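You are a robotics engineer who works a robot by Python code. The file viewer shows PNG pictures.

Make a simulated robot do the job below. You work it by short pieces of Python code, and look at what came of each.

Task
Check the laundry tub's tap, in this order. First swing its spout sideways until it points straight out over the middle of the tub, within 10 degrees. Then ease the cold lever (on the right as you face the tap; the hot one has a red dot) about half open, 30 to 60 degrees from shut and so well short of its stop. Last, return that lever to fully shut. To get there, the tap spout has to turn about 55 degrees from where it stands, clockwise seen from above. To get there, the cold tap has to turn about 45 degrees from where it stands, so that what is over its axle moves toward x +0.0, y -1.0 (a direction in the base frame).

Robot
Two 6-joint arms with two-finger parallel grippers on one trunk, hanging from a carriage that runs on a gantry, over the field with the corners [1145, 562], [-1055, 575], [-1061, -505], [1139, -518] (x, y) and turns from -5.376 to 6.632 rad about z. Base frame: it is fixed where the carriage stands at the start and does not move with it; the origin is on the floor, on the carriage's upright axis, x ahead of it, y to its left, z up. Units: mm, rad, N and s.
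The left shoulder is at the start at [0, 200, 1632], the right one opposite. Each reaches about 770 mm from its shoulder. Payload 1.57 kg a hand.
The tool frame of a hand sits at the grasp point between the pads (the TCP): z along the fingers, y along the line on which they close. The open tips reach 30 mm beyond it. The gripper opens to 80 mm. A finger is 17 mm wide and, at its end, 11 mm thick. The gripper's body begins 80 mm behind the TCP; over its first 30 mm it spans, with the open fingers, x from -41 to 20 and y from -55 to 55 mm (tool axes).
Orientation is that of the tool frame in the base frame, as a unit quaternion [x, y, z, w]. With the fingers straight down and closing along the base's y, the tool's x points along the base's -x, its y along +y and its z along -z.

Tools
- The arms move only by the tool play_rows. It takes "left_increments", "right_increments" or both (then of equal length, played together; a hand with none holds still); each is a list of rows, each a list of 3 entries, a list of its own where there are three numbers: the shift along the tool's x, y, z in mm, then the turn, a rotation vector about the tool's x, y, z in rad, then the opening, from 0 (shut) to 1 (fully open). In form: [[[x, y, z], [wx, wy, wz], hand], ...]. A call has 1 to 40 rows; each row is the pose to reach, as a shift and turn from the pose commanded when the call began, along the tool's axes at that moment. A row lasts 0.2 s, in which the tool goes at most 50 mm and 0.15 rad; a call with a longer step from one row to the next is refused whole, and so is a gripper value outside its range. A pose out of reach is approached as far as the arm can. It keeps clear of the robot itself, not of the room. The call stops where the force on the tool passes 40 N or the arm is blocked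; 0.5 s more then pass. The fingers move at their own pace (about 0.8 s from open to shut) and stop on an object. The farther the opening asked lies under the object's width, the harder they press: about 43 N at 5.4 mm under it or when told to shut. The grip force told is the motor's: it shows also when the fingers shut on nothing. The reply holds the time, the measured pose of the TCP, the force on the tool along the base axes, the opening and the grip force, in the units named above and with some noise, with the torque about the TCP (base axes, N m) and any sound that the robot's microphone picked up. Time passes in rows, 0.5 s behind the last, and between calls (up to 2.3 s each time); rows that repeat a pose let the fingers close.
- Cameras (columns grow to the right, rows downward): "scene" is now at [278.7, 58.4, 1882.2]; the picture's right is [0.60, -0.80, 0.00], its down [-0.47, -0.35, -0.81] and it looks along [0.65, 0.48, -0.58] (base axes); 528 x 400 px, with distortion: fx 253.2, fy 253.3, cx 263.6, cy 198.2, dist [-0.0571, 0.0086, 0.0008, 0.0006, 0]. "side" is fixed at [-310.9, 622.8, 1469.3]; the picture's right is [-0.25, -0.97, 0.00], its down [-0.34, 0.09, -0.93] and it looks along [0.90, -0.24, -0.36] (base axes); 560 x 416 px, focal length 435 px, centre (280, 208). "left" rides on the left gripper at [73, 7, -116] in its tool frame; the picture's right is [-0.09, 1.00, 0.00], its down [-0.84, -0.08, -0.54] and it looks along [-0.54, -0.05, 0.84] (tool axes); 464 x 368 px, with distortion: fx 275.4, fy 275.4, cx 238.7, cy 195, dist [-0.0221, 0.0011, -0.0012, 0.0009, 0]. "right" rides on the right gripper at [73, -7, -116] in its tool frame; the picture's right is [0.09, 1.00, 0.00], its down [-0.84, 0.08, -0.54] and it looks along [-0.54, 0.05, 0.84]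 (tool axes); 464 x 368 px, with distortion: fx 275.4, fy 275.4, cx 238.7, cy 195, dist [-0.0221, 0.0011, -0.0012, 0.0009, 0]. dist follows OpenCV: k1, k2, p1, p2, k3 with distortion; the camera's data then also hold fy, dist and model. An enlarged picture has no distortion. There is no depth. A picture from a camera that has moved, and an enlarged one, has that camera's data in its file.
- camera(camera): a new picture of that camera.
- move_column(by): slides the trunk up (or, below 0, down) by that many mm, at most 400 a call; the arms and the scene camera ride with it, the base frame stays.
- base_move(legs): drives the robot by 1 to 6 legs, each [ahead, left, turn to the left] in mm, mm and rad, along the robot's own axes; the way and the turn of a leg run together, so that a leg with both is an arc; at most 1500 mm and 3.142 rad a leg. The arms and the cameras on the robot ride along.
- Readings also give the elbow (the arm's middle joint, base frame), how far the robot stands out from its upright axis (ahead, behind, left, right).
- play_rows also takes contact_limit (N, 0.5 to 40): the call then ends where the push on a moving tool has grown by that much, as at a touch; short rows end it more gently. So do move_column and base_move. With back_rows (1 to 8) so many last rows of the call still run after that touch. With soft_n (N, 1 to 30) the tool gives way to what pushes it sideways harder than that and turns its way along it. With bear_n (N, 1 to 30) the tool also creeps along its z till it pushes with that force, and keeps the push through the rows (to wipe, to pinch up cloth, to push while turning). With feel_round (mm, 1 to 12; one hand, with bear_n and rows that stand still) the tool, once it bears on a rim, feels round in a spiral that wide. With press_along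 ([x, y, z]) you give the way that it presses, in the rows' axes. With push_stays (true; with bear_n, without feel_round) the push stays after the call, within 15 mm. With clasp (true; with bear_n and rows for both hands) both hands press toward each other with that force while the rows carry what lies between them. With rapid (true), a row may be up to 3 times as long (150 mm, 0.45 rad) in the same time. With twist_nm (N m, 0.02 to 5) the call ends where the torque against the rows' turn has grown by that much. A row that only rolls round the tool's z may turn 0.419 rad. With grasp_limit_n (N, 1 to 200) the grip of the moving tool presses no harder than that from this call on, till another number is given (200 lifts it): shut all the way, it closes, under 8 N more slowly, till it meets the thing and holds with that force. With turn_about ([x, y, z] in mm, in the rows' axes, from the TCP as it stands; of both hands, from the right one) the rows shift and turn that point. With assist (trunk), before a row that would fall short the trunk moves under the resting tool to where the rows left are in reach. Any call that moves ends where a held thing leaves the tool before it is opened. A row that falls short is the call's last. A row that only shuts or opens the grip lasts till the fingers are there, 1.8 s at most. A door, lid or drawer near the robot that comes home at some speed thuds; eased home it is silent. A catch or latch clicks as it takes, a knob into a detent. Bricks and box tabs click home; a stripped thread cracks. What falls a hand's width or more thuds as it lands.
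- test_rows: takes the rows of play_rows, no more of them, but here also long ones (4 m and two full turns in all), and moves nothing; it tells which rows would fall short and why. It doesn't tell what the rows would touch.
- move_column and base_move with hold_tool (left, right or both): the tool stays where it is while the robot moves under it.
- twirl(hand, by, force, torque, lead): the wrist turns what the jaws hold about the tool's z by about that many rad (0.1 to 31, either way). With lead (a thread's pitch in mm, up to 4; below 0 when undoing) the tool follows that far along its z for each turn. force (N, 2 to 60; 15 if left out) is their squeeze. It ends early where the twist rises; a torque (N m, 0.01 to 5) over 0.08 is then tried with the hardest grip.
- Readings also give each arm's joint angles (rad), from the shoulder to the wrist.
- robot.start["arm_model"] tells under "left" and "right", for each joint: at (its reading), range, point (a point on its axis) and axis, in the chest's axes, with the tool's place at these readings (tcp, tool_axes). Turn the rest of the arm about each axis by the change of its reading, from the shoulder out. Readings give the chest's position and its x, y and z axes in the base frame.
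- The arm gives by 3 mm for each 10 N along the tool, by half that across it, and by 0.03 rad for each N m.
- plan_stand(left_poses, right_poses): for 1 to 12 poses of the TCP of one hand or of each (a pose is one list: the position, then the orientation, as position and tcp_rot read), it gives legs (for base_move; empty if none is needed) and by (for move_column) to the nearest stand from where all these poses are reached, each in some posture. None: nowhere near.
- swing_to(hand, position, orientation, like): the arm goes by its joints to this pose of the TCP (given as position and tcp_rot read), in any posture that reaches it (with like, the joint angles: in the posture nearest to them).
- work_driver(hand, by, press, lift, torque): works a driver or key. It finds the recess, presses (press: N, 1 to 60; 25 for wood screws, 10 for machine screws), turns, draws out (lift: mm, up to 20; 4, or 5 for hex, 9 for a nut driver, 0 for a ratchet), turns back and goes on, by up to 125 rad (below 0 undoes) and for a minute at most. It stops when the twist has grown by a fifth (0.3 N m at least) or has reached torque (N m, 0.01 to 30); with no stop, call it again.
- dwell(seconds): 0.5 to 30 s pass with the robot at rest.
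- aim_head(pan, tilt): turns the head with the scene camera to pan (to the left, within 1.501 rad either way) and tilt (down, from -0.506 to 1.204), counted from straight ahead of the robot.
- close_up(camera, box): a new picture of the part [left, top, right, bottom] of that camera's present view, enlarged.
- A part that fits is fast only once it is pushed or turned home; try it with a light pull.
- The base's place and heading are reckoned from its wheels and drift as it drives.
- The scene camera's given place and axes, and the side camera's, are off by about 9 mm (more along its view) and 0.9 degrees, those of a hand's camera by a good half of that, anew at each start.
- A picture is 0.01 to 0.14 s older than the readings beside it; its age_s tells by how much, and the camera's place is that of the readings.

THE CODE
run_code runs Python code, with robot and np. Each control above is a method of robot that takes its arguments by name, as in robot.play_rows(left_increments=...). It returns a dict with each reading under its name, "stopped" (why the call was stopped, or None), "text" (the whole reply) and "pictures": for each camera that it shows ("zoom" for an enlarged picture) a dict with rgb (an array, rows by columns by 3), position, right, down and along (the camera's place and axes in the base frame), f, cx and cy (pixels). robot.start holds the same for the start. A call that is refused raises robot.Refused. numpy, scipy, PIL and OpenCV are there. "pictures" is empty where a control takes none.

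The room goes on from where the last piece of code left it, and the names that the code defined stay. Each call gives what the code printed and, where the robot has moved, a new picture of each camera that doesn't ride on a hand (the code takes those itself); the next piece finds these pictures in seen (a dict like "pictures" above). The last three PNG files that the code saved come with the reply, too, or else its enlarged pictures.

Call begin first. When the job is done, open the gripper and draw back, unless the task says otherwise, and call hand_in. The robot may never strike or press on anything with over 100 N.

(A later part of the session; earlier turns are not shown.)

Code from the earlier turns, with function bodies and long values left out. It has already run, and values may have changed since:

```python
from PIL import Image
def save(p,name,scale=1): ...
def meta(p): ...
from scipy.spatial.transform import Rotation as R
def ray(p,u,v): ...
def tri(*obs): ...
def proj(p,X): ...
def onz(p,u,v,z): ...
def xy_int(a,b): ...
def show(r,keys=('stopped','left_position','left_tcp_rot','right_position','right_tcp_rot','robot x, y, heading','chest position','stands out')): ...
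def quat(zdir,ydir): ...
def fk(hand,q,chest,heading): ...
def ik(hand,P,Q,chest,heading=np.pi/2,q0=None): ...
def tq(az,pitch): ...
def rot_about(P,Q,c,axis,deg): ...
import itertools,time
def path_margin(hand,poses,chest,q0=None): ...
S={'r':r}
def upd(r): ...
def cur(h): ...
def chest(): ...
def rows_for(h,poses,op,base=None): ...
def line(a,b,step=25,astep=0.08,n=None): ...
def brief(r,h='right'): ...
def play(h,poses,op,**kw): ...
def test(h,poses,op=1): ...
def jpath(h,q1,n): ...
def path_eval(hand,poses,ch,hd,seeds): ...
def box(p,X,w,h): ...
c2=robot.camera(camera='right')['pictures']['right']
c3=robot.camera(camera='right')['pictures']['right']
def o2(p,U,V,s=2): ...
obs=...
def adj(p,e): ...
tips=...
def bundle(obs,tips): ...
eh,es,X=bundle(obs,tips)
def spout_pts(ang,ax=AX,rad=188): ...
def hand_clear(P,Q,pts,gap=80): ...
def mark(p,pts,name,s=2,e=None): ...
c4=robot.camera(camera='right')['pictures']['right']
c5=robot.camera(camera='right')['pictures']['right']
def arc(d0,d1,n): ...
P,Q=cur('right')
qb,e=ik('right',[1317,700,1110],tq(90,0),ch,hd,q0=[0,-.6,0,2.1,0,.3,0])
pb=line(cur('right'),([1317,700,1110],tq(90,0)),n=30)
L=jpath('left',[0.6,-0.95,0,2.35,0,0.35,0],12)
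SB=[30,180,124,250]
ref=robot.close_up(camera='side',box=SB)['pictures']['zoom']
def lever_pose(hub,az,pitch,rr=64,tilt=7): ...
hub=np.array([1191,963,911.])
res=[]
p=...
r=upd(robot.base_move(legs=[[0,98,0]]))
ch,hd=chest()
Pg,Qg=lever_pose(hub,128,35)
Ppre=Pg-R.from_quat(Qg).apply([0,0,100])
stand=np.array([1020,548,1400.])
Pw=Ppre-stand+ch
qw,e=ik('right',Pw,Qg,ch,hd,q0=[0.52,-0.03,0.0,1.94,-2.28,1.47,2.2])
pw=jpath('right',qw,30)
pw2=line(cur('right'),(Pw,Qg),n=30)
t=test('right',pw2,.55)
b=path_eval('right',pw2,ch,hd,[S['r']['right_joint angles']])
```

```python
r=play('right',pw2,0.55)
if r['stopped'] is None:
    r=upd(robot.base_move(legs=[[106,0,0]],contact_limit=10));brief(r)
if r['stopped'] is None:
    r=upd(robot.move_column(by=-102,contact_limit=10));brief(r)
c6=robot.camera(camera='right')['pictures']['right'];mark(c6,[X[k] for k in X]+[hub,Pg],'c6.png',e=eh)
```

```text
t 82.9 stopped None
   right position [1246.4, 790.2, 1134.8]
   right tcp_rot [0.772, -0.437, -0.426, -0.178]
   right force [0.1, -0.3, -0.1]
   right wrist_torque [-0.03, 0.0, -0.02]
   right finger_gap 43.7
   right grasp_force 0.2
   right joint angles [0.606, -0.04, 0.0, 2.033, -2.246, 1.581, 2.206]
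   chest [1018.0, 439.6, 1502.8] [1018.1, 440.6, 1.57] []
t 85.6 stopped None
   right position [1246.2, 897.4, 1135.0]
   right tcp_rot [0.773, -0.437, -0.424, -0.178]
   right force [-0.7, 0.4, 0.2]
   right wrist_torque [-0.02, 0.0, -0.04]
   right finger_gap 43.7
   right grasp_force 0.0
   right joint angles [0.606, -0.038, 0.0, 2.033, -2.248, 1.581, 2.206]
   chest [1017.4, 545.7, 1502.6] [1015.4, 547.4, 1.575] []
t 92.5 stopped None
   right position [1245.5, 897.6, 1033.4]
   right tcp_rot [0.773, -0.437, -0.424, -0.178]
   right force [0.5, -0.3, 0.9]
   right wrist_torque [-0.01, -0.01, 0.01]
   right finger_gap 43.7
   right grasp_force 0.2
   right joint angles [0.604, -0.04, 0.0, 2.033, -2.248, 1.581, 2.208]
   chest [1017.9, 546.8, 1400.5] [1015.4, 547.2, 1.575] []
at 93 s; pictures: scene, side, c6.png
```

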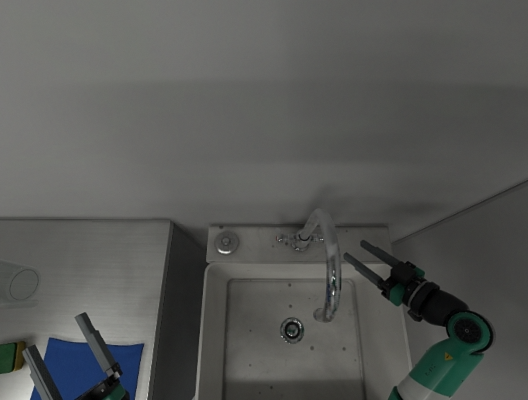

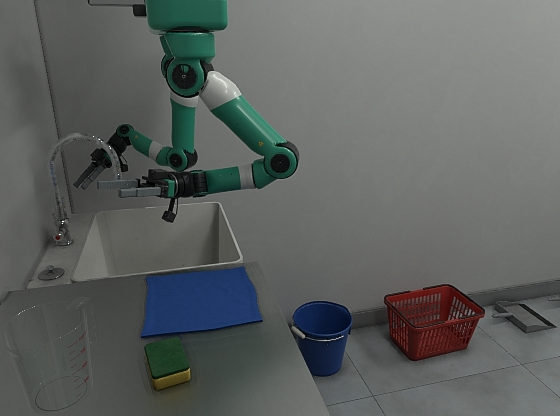

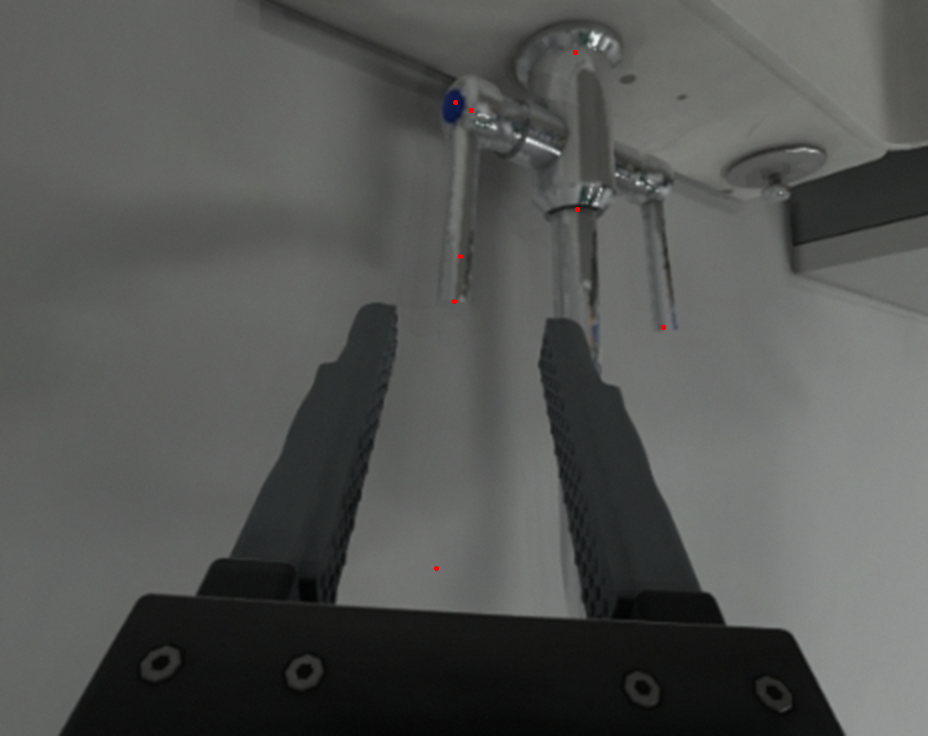

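```python
obs['cold top'].append(o2(c6,454,301));obs['hot top']+=[o2(c6,664,328),o2(c4,704,25),o2(c5,752,16)]
obs['collar'].append(o2(c6,575,210));obs['blue'].append(o2(c6,453,106));obs['base'].append(o2(c6,570,56))
obs['outlet']+=[o2(c4,471,210),o2(c5,479,271)]
obs['cold root']=[o2(c6,467,130),o2(c3,450,197),o2(c2,531,214)]
eh,es,X=bundle(obs,tips)
p=line(cur('right'),(Pg-R.from_quat(Qg).apply([0,0,42]),Qg),step=7);t=test('right',p,.5)
r=play('right',p,0.5,contact_limit=6)
c7=robot.camera(camera='right')['pictures']['right'];mark(c7,[X[k] for k in X]+[hub,Pg],'c7.png',e=eh)
```

```text
hand [ 3.5299e+00 -1.7894e+00 -4.9309e+00  1.5000e-03  4.4000e-03  2.8000e-03] head [ 0.8341  0.7966 -1.515   0.0127  0.0019  0.0052] rms 0.59
outlet [1282.7  854.4 1062.9]
cold top [1200.5  965.6  992.9]
hot top [1053.5  965.9  993.7]
collar [1128.   963.7  940.4]
blue [1200.3  963.2  911.1]
base [1128.7  962.2  862.2]
cold root [1194.8  961.5  921.3]
every row is in reach
t 95.3 stopped None
   right position [1221.1, 935.1, 998.3]
   right tcp_rot [0.771, -0.438, -0.428, -0.176]
   right force [-0.6, -0.4, 0.0]
   right wrist_torque [0.05, 0.01, 0.02]
   right finger_gap 39.6
   right grasp_force 0.1
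   right joint angles [0.449, 0.003, 0.0, 1.829, -2.292, 1.367, 2.183]
   chest [1017.8, 546.9, 1400.6] [1015.4, 547.2, 1.575] []
at 95 s; pictures: scene, side, c7.png
```

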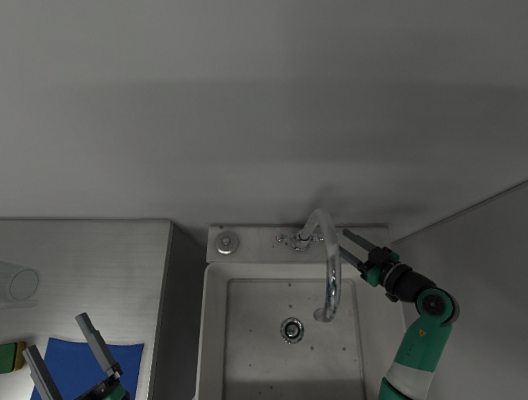

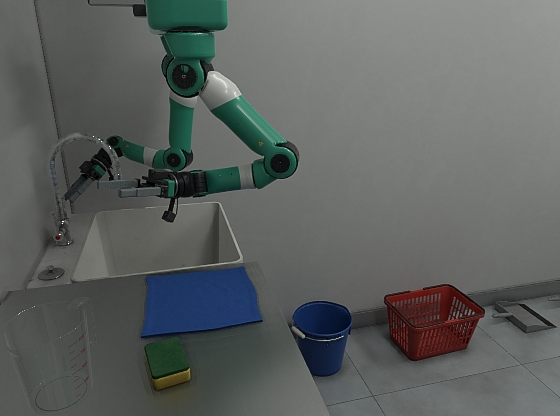

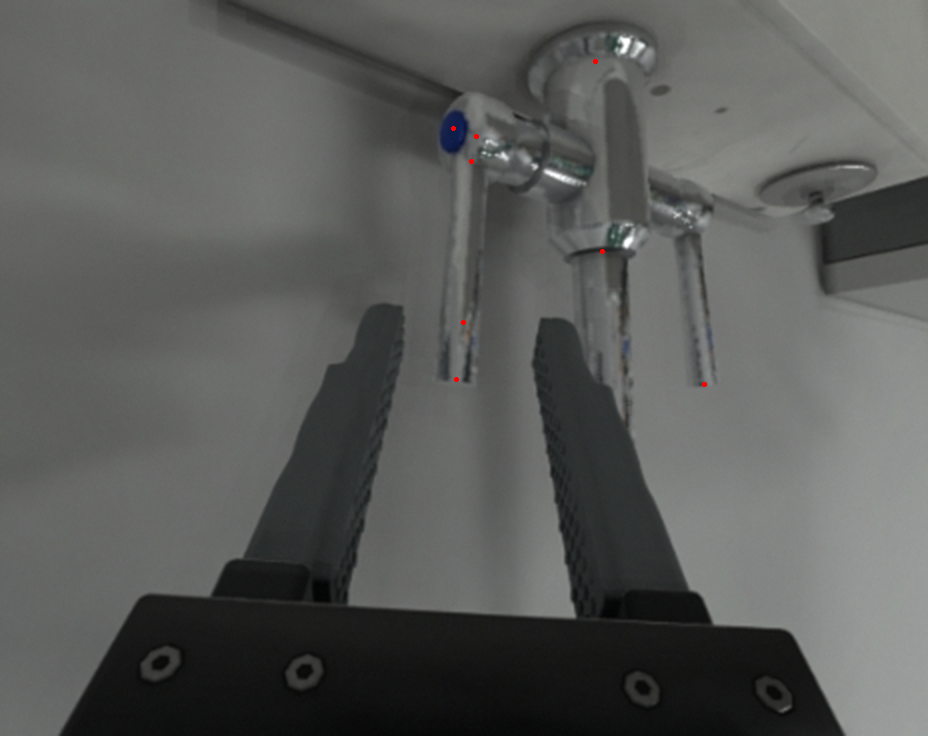

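```python
hub=np.array([1191.5,964,911.]);Pg=np.array([1198.9,964.4,974.5])
p=line(cur('right'),(Pg+R.from_quat(Qg).apply([0,0,-3]),Qg),step=5);p+=[p[-1]]*2
r=play('right',p,0.45,contact_limit=6)
if r['stopped'] is None:
    r=upd(robot.play_rows(right_increments=[[[0,0,0],[0,0,0],o] for o in [0.3,0.25,0,0,0,0,0,0]],grasp_limit_n=20));brief(r)
c8=robot.camera(camera='right')['pictures']['right'];mark(c8,[X[k] for k in X]+[hub,Pg],'c8.png',e=eh)
zs=robot.close_up(camera='side',box=SB)['pictures']['zoom'];save(zs,'zs0.png',1.5)
```

```text
t 97.7 stopped None
   right position [1199.2, 964.2, 975.3]
   right tcp_rot [0.771, -0.438, -0.428, -0.177]
   right force [-0.5, -0.4, -0.5]
   right wrist_torque [0.02, 0.02, 0.02]
   right finger_gap 35.9
   right grasp_force 0.1
   right joint angles [0.342, 0.058, 0.0, 1.672, -2.311, 1.22, 2.176]
   chest [1017.8, 546.8, 1400.6] [1015.4, 547.2, 1.575] []
t 100.5 stopped None
   right position [1200.7, 964.2, 974.8]
   right tcp_rot [0.771, -0.437, -0.427, -0.179]
   right force [4.7, 3.2, -0.8]
   right wrist_torque [0.11, -0.03, 0.05]
   right finger_gap 12.9
   right grasp_force 20.6
   right joint angles [0.342, 0.058, 0.0, 1.67, -2.316, 1.215, 2.173]
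   chest [1018.3, 547.0, 1400.6] [1015.4, 547.3, 1.575] []
at 101 s; pictures: scene, side, c8.png, zs0.png
```

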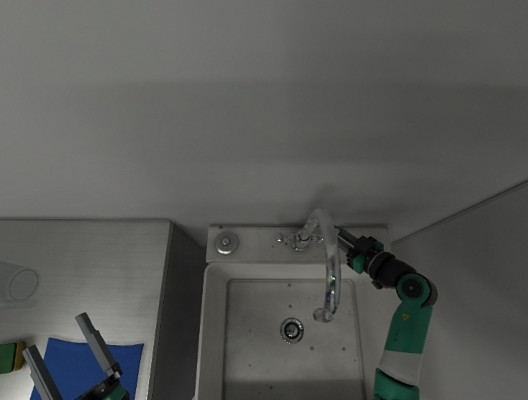

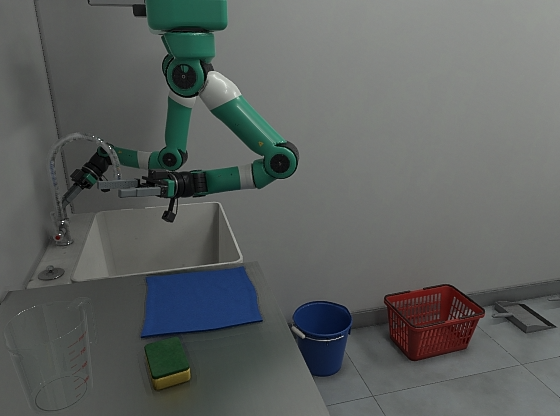

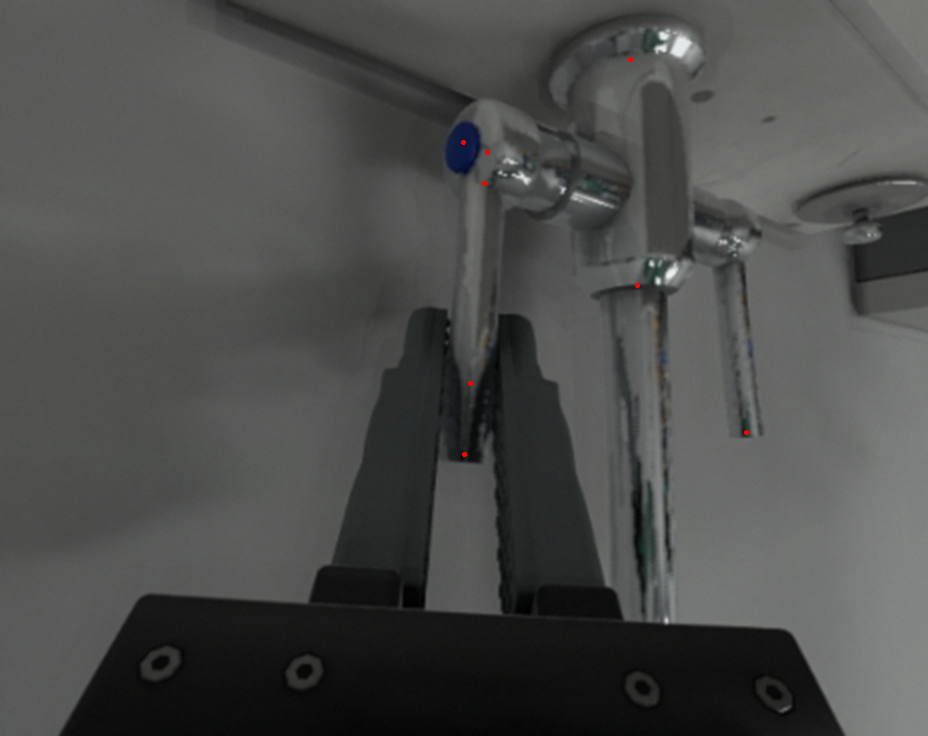

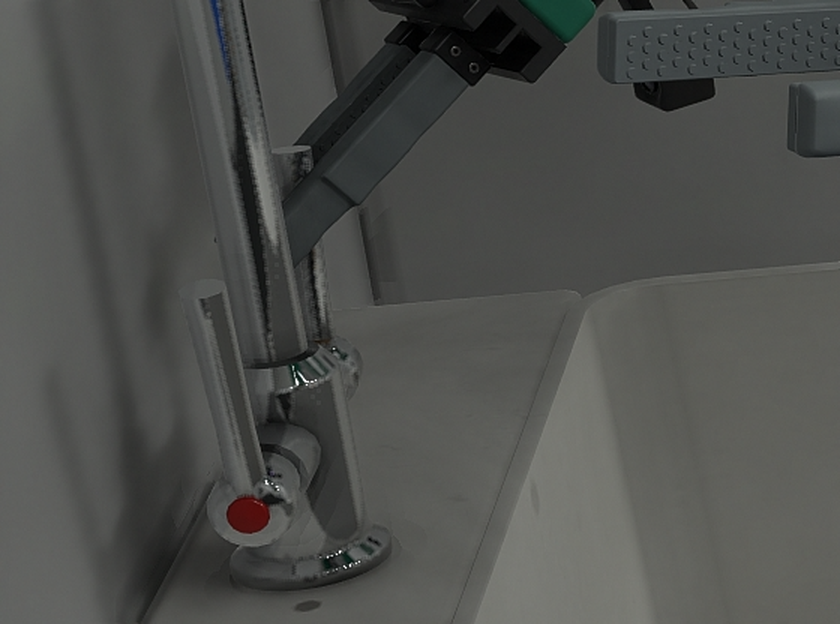

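```python
hub=np.array([1191.5,964.3,911.3])
L0,QL0=np.array([1200.6,964.5,974.8]),cur('right')[1]
cmd=(np.array([1199.4,963.9,975.2]),QL0)
def larc(d0,d1,n): return [rot_about(L0,QL0,hub,[1,0,0],d) for d in np.linspace(d0,d1,n+1)[1:]]
def playc(poses,op,**kw):
    global cmd
    r=upd(robot.play_rows(right_increments=rows_for('right',poses,op,base=cmd),**kw));brief(r)
    cmd=poses[-1] if r['stopped'] is None else cur('right')
    P,_=cur('right');print('   TCP angle about the axle',np.degrees(np.arctan2(hub[1]-P[1],P[2]-hub[2])).round(1))
    return r
print(robot.test_rows(right_increments=rows_for('right',larc(0,46,30),0,base=cmd))['text'])
p=larc(0,15,12);p+=[p[-1]]*2
r=playc(p,0,contact_limit=20)
zs=robot.close_up(camera='side',box=SB)['pictures']['zoom'];save(zs,'zs1.png',1.5)
c9=robot.camera(camera='right')['pictures']['right'];save(c9,'c9.png',2)
```

```text
every row is in reach
t 103.5 stopped None
   right position [1201.0, 948.9, 971.6]
   right tcp_rot [0.743, -0.379, -0.479, -0.274]
   right force [1.4, 4.7, 0.2]
   right wrist_torque [-0.19, 0.06, 0.03]
   right finger_gap 12.9
   right grasp_force 20.0
   right joint angles [0.405, -0.063, 0.0, 1.627, -2.04, 1.033, 1.772]
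   chest [1017.8, 547.2, 1400.6] [1015.4, 547.2, 1.575] []
   TCP angle about the axle 14.3
at 105 s; pictures: scene, side, zs1.png, c9.png
```

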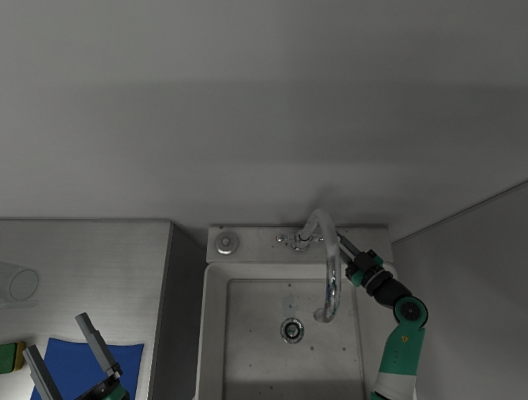

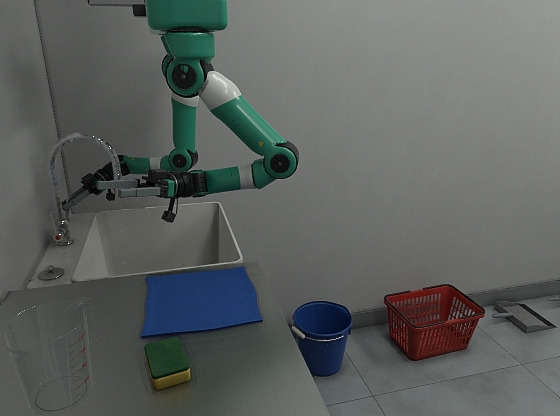

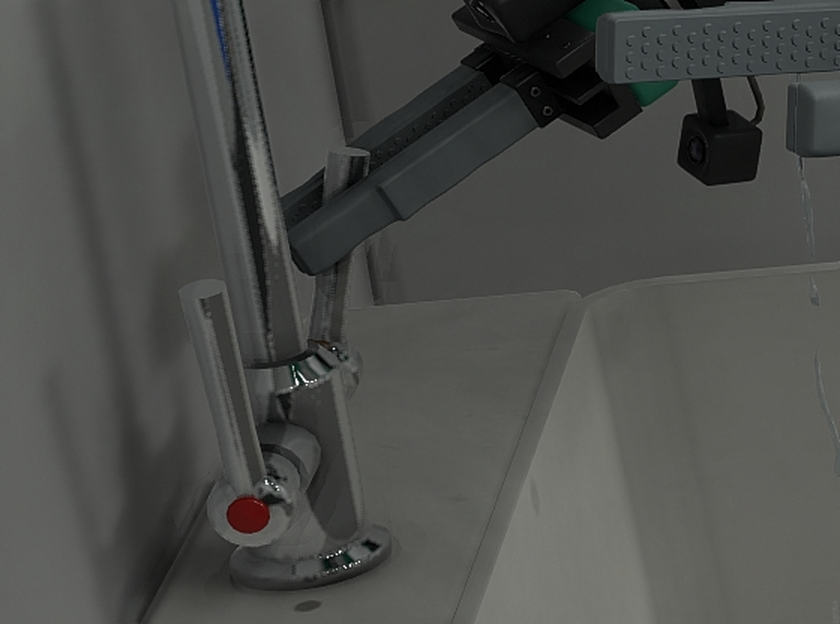

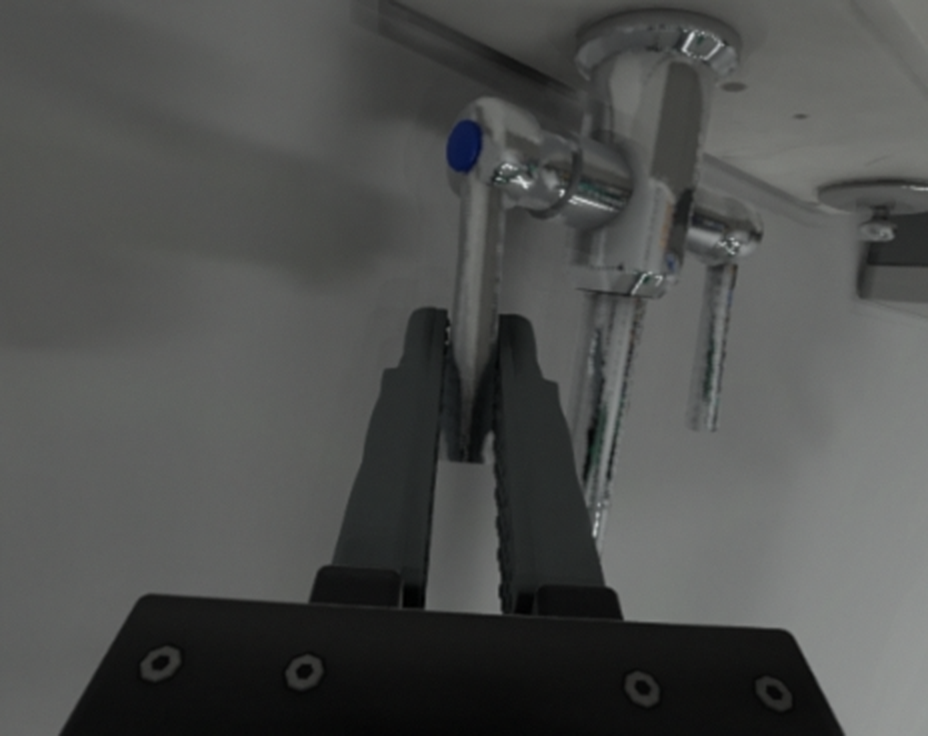

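```python
p=larc(15,45.5,24);p+=[p[-1]]*4
r=playc(p,0,contact_limit=20)
zs2=robot.close_up(camera='side',box=SB)['pictures']['zoom'];save(zs2,'zs2.png',1.5)
c10=robot.camera(camera='right')['pictures']['right'];save(c10,'c10.png',2)
print('hand turned',np.degrees((R.from_quat(cur('right')[1])*R.from_quat(QL0).inv()).as_rotvec()).round(1))
```

```text
t 112.8 stopped None
   right position [1200.5, 920.8, 956.7]
   right tcp_rot [0.644, -0.242, -0.565, -0.457]
   right force [-0.7, 5.1, -0.5]
   right wrist_torque [-0.26, 0.05, 0.23]
   right finger_gap 12.9
   right grasp_force 20.3
   right joint angles [0.501, -0.037, 0.0, 1.052, -1.216, 1.15, 0.604]
   chest [1017.9, 546.0, 1400.6] [1015.4, 547.3, 1.575] []
   TCP angle about the axle 43.8
hand turned [44.7  0.5  0.1]
at 113 s; pictures: scene, side, zs2.png, c10.png
```

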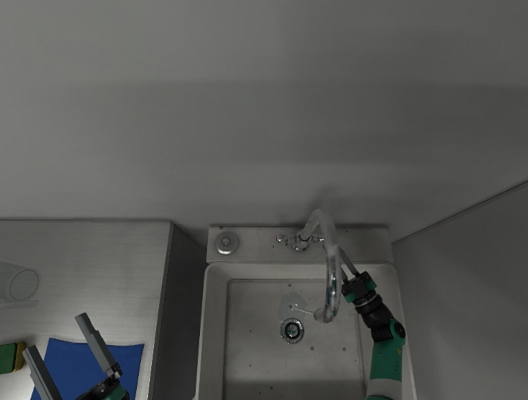

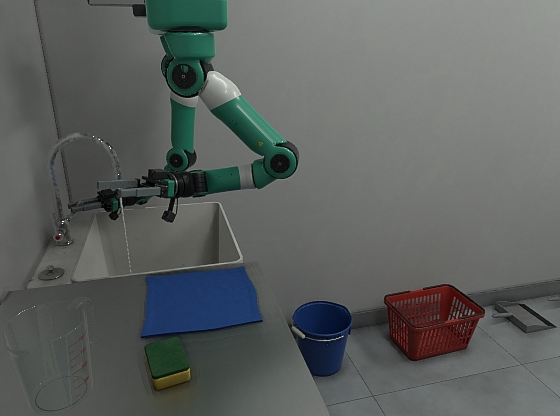

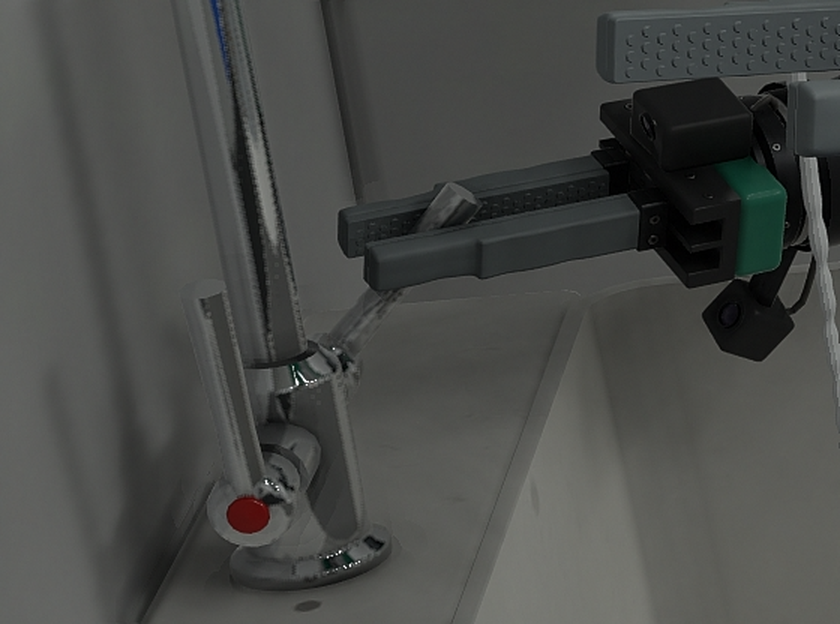

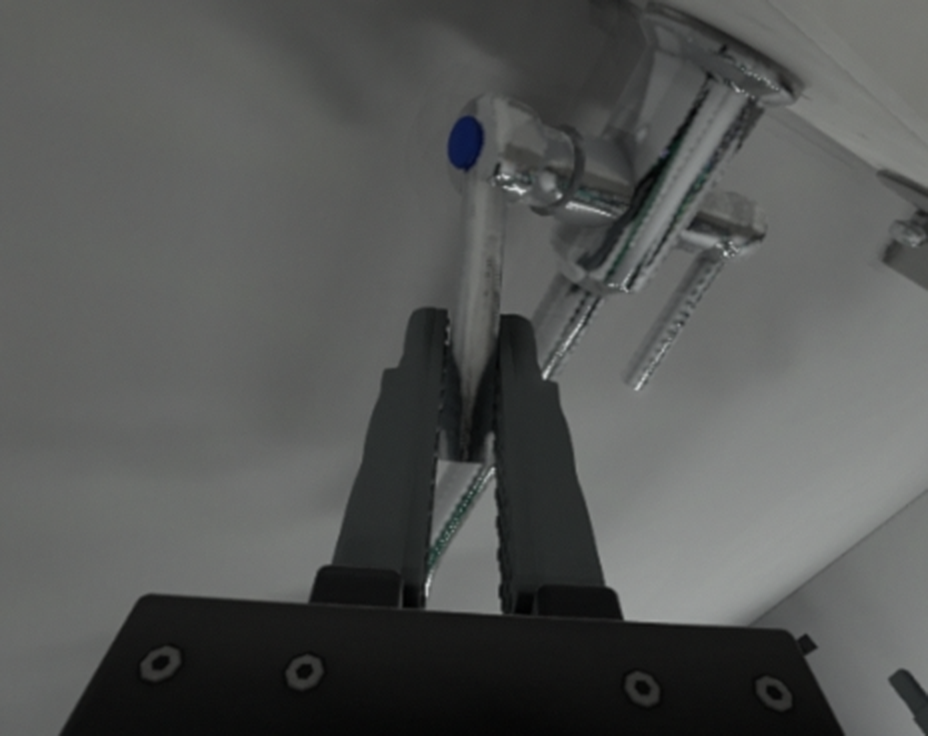

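```python
def onx(p,u,v,x):
    o,d=ray(p,u,v);return o+d*(x-o[0])/d[0]
a=onx(*o2(ref,292,150,1.5),1200.5);b=onx(*o2(zs2,462,193,1.5),1200.5)
print('lever angle from side picture',np.degrees(2*np.arcsin(np.linalg.norm(a-b)/2/81.7)).round(1))
p=larc(45.5,4,30);p+=[p[-1]]*3
r=playc(p,0,contact_limit=25)
if r['stopped'] is None:
    for d0,d1 in [(4,0),(0,-1.5),(-1.5,-3),(-3,-4.5)]:
        p=larc(d0,d1,3);p+=[p[-1]]*3
        r=playc(p,0,contact_limit=12)
        if r['stopped'] or r['right_force'][1]<-9: break
zs3=robot.close_up(camera='side',box=SB)['pictures']['zoom'];save(zs3,'zs3.png',1.5)
```

```text
lever angle from side picture 43.3
t 119.8 stopped None
   right position [1200.5, 959.5, 975.7]
   right tcp_rot [0.766, -0.421, -0.439, -0.207]
   right force [-0.6, -2.5, 0.5]
   right wrist_torque [0.22, -0.19, -0.01]
   right finger_gap 12.9
   right grasp_force 20.1
   right joint angles [0.358, 0.016, 0.0, 1.681, -2.262, 1.161, 2.082]
   chest [1017.3, 544.9, 1400.4] [1015.4, 547.2, 1.575] []
   TCP angle about the axle 4.3
t 121.4 stopped None
   right position [1201.8, 962.0, 976.1]
   right tcp_rot [0.772, -0.436, -0.425, -0.183]
   right force [-0.6, -2.2, -0.9]
   right wrist_torque [0.27, -0.34, -0.02]
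   right finger_gap 12.9
   right grasp_force 20.8
   right joint angles [0.344, 0.052, 0.0, 1.679, -2.316, 1.211, 2.164]
   chest [1017.3, 544.9, 1400.4] [1015.4, 547.2, 1.575] []
   TCP angle about the axle 2.0
t 122.8 stopped None
   right position [1201.5, 965.4, 976.9]
   right tcp_rot [0.775, -0.442, -0.419, -0.171]
   right force [-0.9, -3.2, 0.1]
   right wrist_torque [0.29, -0.32, 0.02]
   right finger_gap 12.9
   right grasp_force 20.4
   right joint angles [0.337, 0.072, 0.0, 1.676, -2.339, 1.239, 2.203]
   chest [1017.3, 544.8, 1400.3] [1015.4, 547.2, 1.575] []
   TCP angle about the axle -1.0
t 124.2 stopped None
   right position [1201.5, 965.5, 977.0]
   right tcp_rot [0.778, -0.444, -0.414, -0.163]
   right force [-1.2, -4.4, 2.5]
   right wrist_torque [0.45, -0.31, 0.1]
   right finger_gap 13.2
   right grasp_force 21.7
   right joint angles [0.335, 0.084, 0.0, 1.672, -2.351, 1.262, 2.218]
   chest [1017.3, 544.7, 1400.4] [1015.4, 547.2, 1.575] []
   TCP angle about the axle -1.0
t 125.6 stopped None
   right position [1201.4, 965.7, 977.0]
   right tcp_rot [0.78, -0.448, -0.409, -0.154]
   right force [-1.1, -9.2, 3.5]
   right wrist_torque [0.49, -0.34, 0.1]
   right finger_gap 13.6
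   right grasp_force 22.7
   right joint angles [0.33, 0.096, 0.0, 1.672, -2.37, 1.281, 2.248]
   chest [1016.9, 545.5, 1401.2] [1015.4, 547.2, 1.575] []
   TCP angle about the axle -1.2
at 126 s; pictures: scene, side, zs3.png
```

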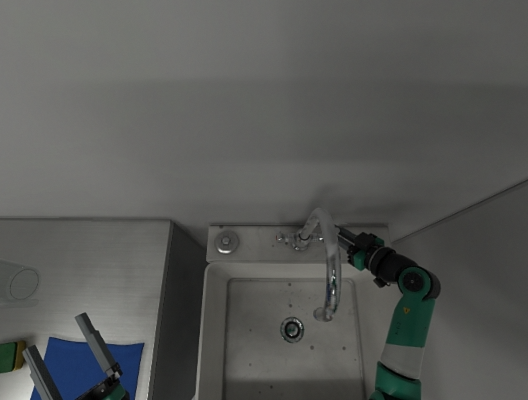

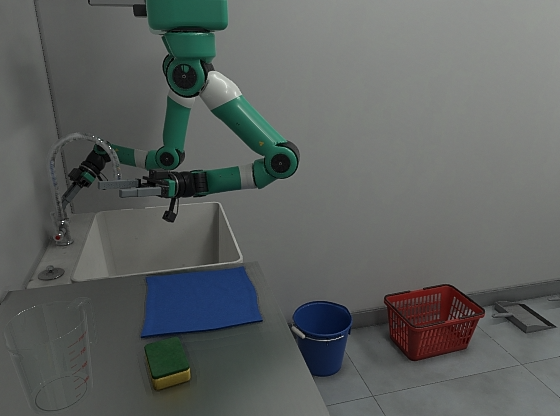

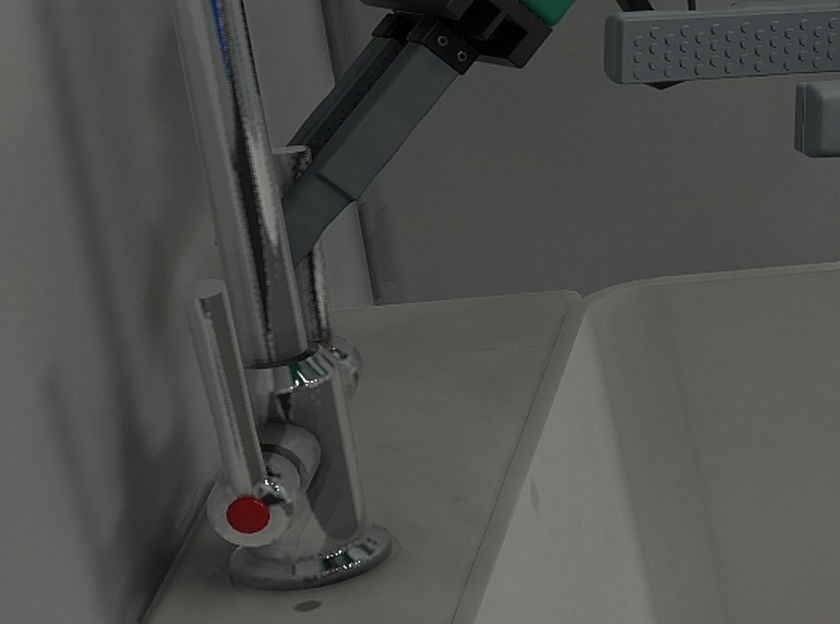

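```python
back=rot_about(L0,QL0,hub,[1,0,0],-2.0)
r=playc([back,back,back,back,back],[0,0.25,0.45,0.45,0.45])
P,Q=cur('right')
p=line(cmd,(P-R.from_quat(Q).apply([0,0,110]),Q),step=8)
r=playc(p,0.45,contact_limit=8)
r=upd(robot.dwell(seconds=2))
zs4=robot.close_up(camera='side',box=SB)['pictures']['zoom'];save(zs4,'zs4.png',1.5)
c11=robot.camera(camera='right')['pictures']['right'];mark(c11,[X[k] for k in X if k!='outlet'],'c11.png',e=eh)
A_=ref['rgb'].astype(float).mean(2);B_=zs4['rgb'].astype(float).mean(2)
im=np.clip(np.dstack([A_,B_,B_])*1.8,0,255).astype(np.uint8)[70:290,100:300]
Image.fromarray(im).resize((800,880),Image.LANCZOS).save('cmp.png')
```

```text
t 127.3 stopped None
   right position [1201.2, 966.3, 976.6]
   right tcp_rot [0.776, -0.444, -0.418, -0.164]
   right force [0.5, 0.5, 0.4]
   right wrist_torque [0.0, 0.01, 0.03]
   right finger_gap 36.5
   right grasp_force 0.1
   right joint angles [0.339, 0.082, 0.0, 1.665, -2.342, 1.253, 2.213]
   chest [1017.8, 546.3, 1400.4] [1015.4, 547.2, 1.575] []
   TCP angle about the axle -1.8
t 132.4 stopped None
   right position [1257.0, 896.6, 1043.7]
   right tcp_rot [0.775, -0.443, -0.419, -0.164]
   right force [-0.2, 0.3, 0.2]
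   right wrist_torque [-0.02, 0.0, 0.0]
   right finger_gap 36.5
   right grasp_force 0.1
   right joint angles [0.634, 0.007, 0.0, 2.046, -2.248, 1.663, 2.253]
   chest [1017.8, 546.3, 1400.4] [1015.4, 547.2, 1.575] []
   TCP angle about the axle 27.1
at 134 s; pictures: scene, side, zs4.png, c11.png, cmp.png
```

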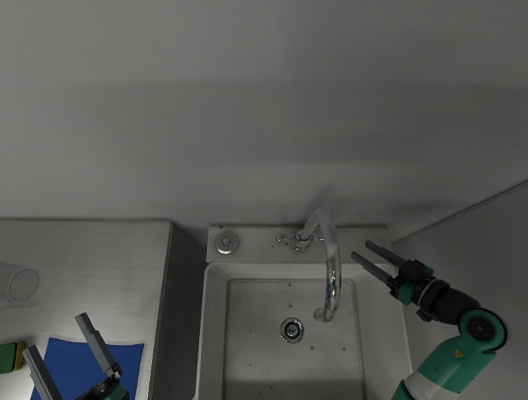

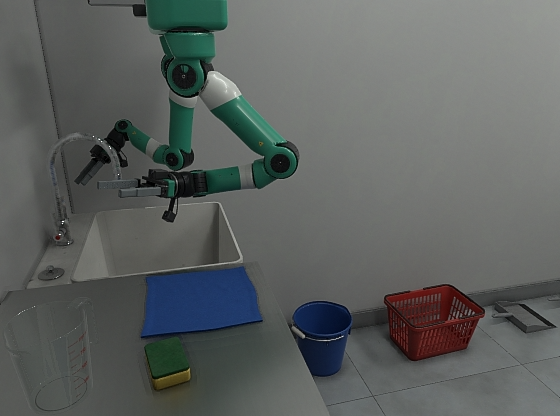

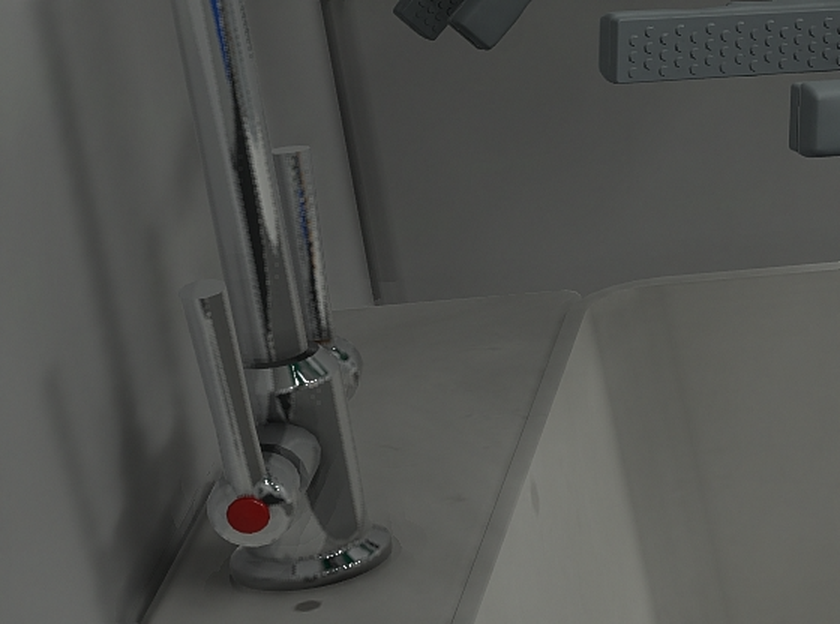

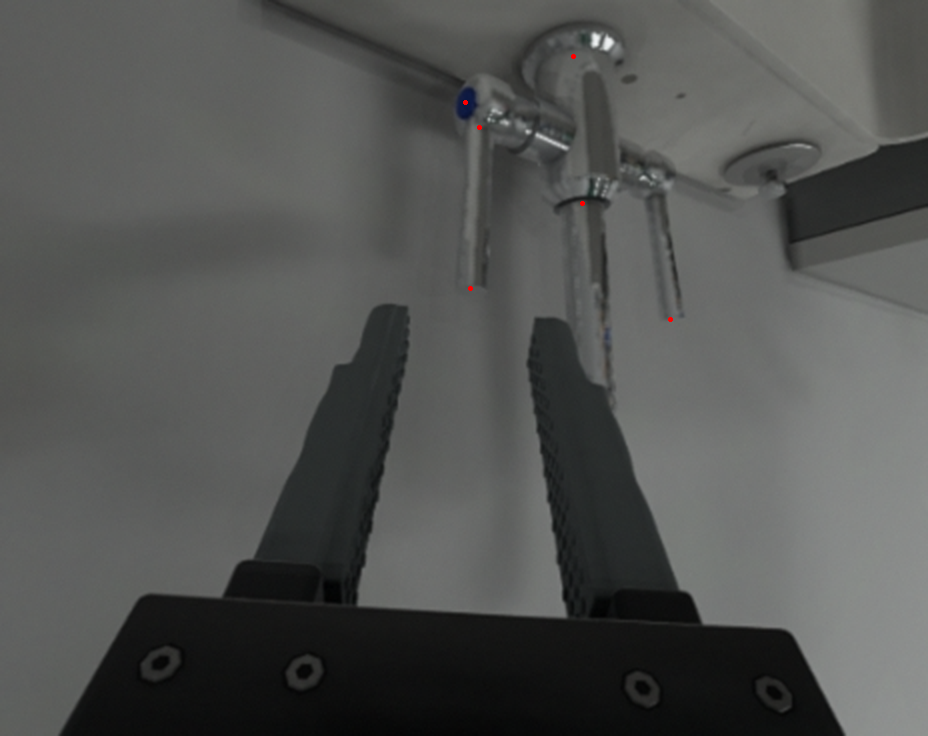

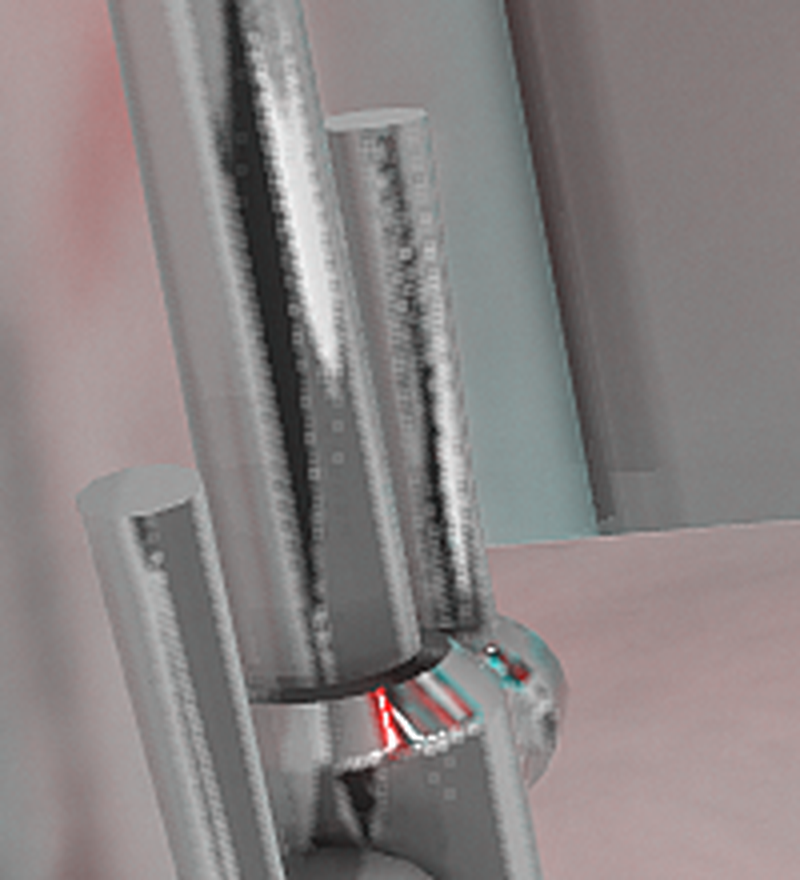

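```python
r=upd(robot.move_column(by=200));brief(r)
r=upd(robot.base_move(legs=[[-280,0,0]]));brief(r)
r=upd(robot.play_rows(right_increments=[[[0,0,0],[0,0,0],1]]*3));print(r['right_finger_gap'])
sp=robot.camera(camera='scene')['pictures']['scene']
z7=robot.close_up(camera='scene',box=box(sp,[1128,800,950],170,128))['pictures']['zoom']
mark(z7,spout_pts(-90)[::2],'z7.png',s=2,e=es)
z8=robot.close_up(camera='side',box=[0,115,240,295])['pictures']['zoom'];save(z8,'z8.png',1.5)
```

```text
t 137.4 stopped None
   right position [1259.1, 896.5, 1242.4]
   right tcp_rot [0.776, -0.443, -0.417, -0.163]
   right force [-0.2, -0.8, 0.6]
   right wrist_torque [-0.04, 0.02, -0.05]
   right finger_gap 36.5
   right grasp_force 0.1
   right joint angles [0.634, 0.01, 0.0, 2.042, -2.248, 1.665, 2.253]
   chest [1017.8, 545.3, 1600.7] [1015.4, 547.2, 1.575] []
t 139.5 stopped None
   right position [1258.6, 615.1, 1243.7]
   right tcp_rot [0.775, -0.444, -0.419, -0.164]
   right force [0.4, 0.2, 0.6]
   right wrist_torque [0.0, 0.02, 0.02]
   right finger_gap 36.5
   right grasp_force 0.1
   right joint angles [0.634, 0.01, 0.0, 2.046, -2.248, 1.667, 2.255]
   chest [1018.0, 264.9, 1600.8] [1021.1, 266.6, 1.569] []
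79.5
at 141 s; pictures: scene, side, z7.png, z8.png
```

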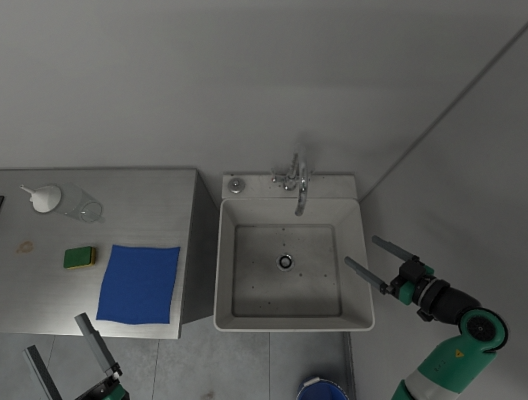

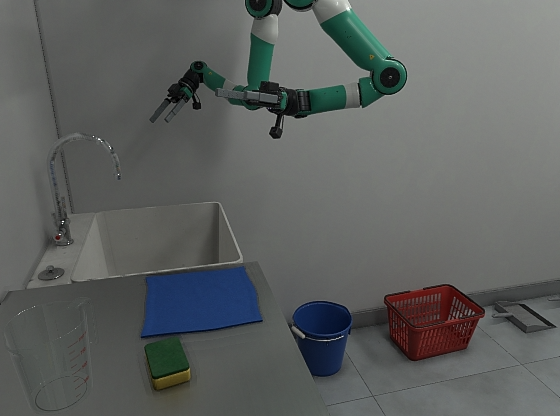

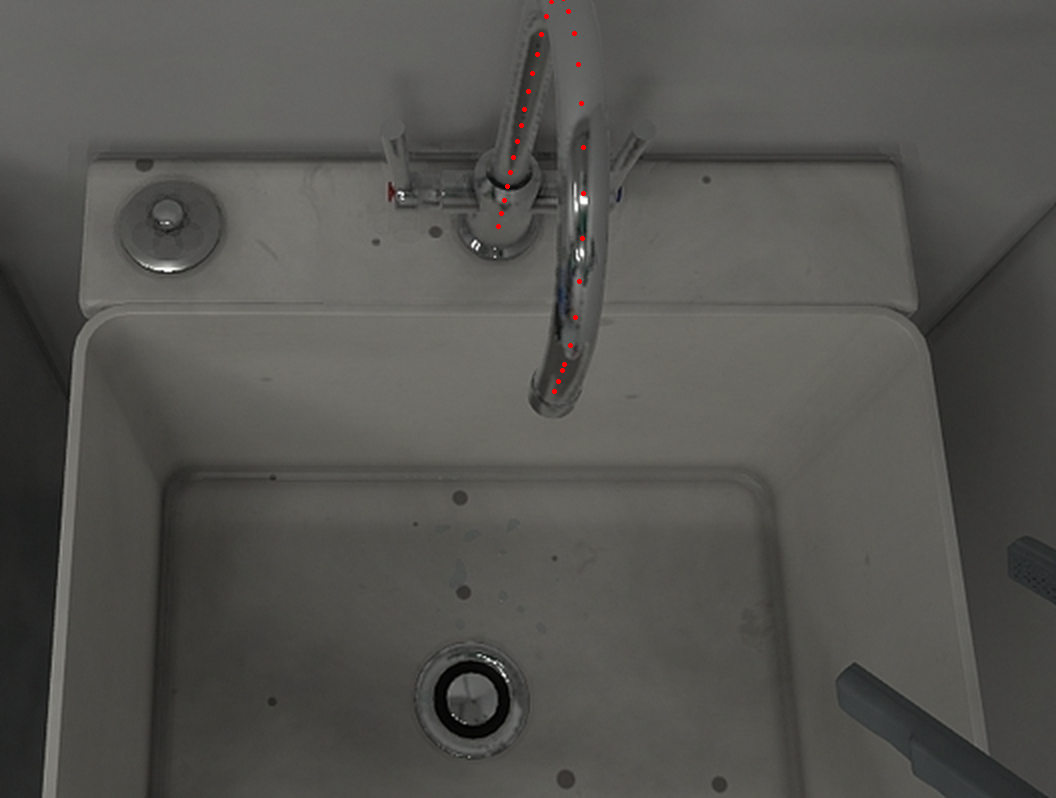

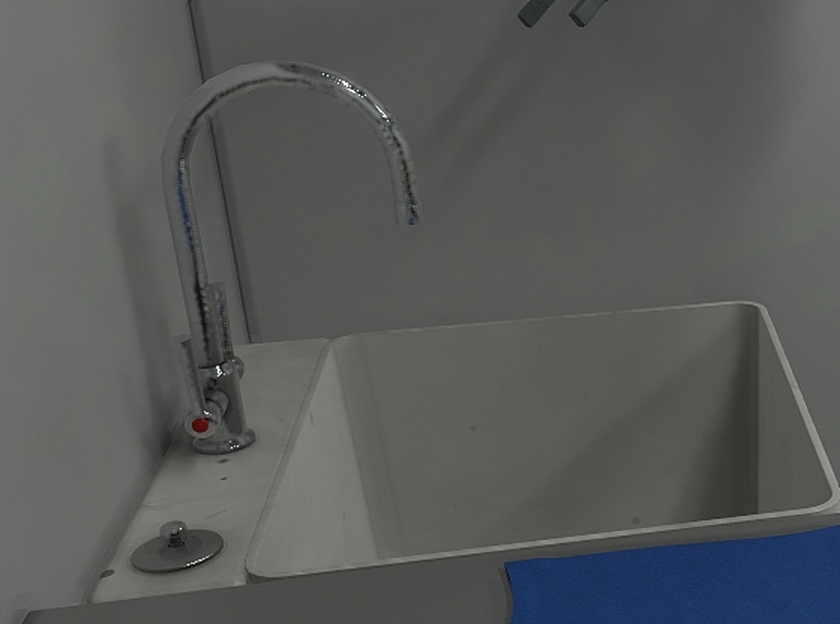

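Request:
hand_in()

```text
Handed in.
```

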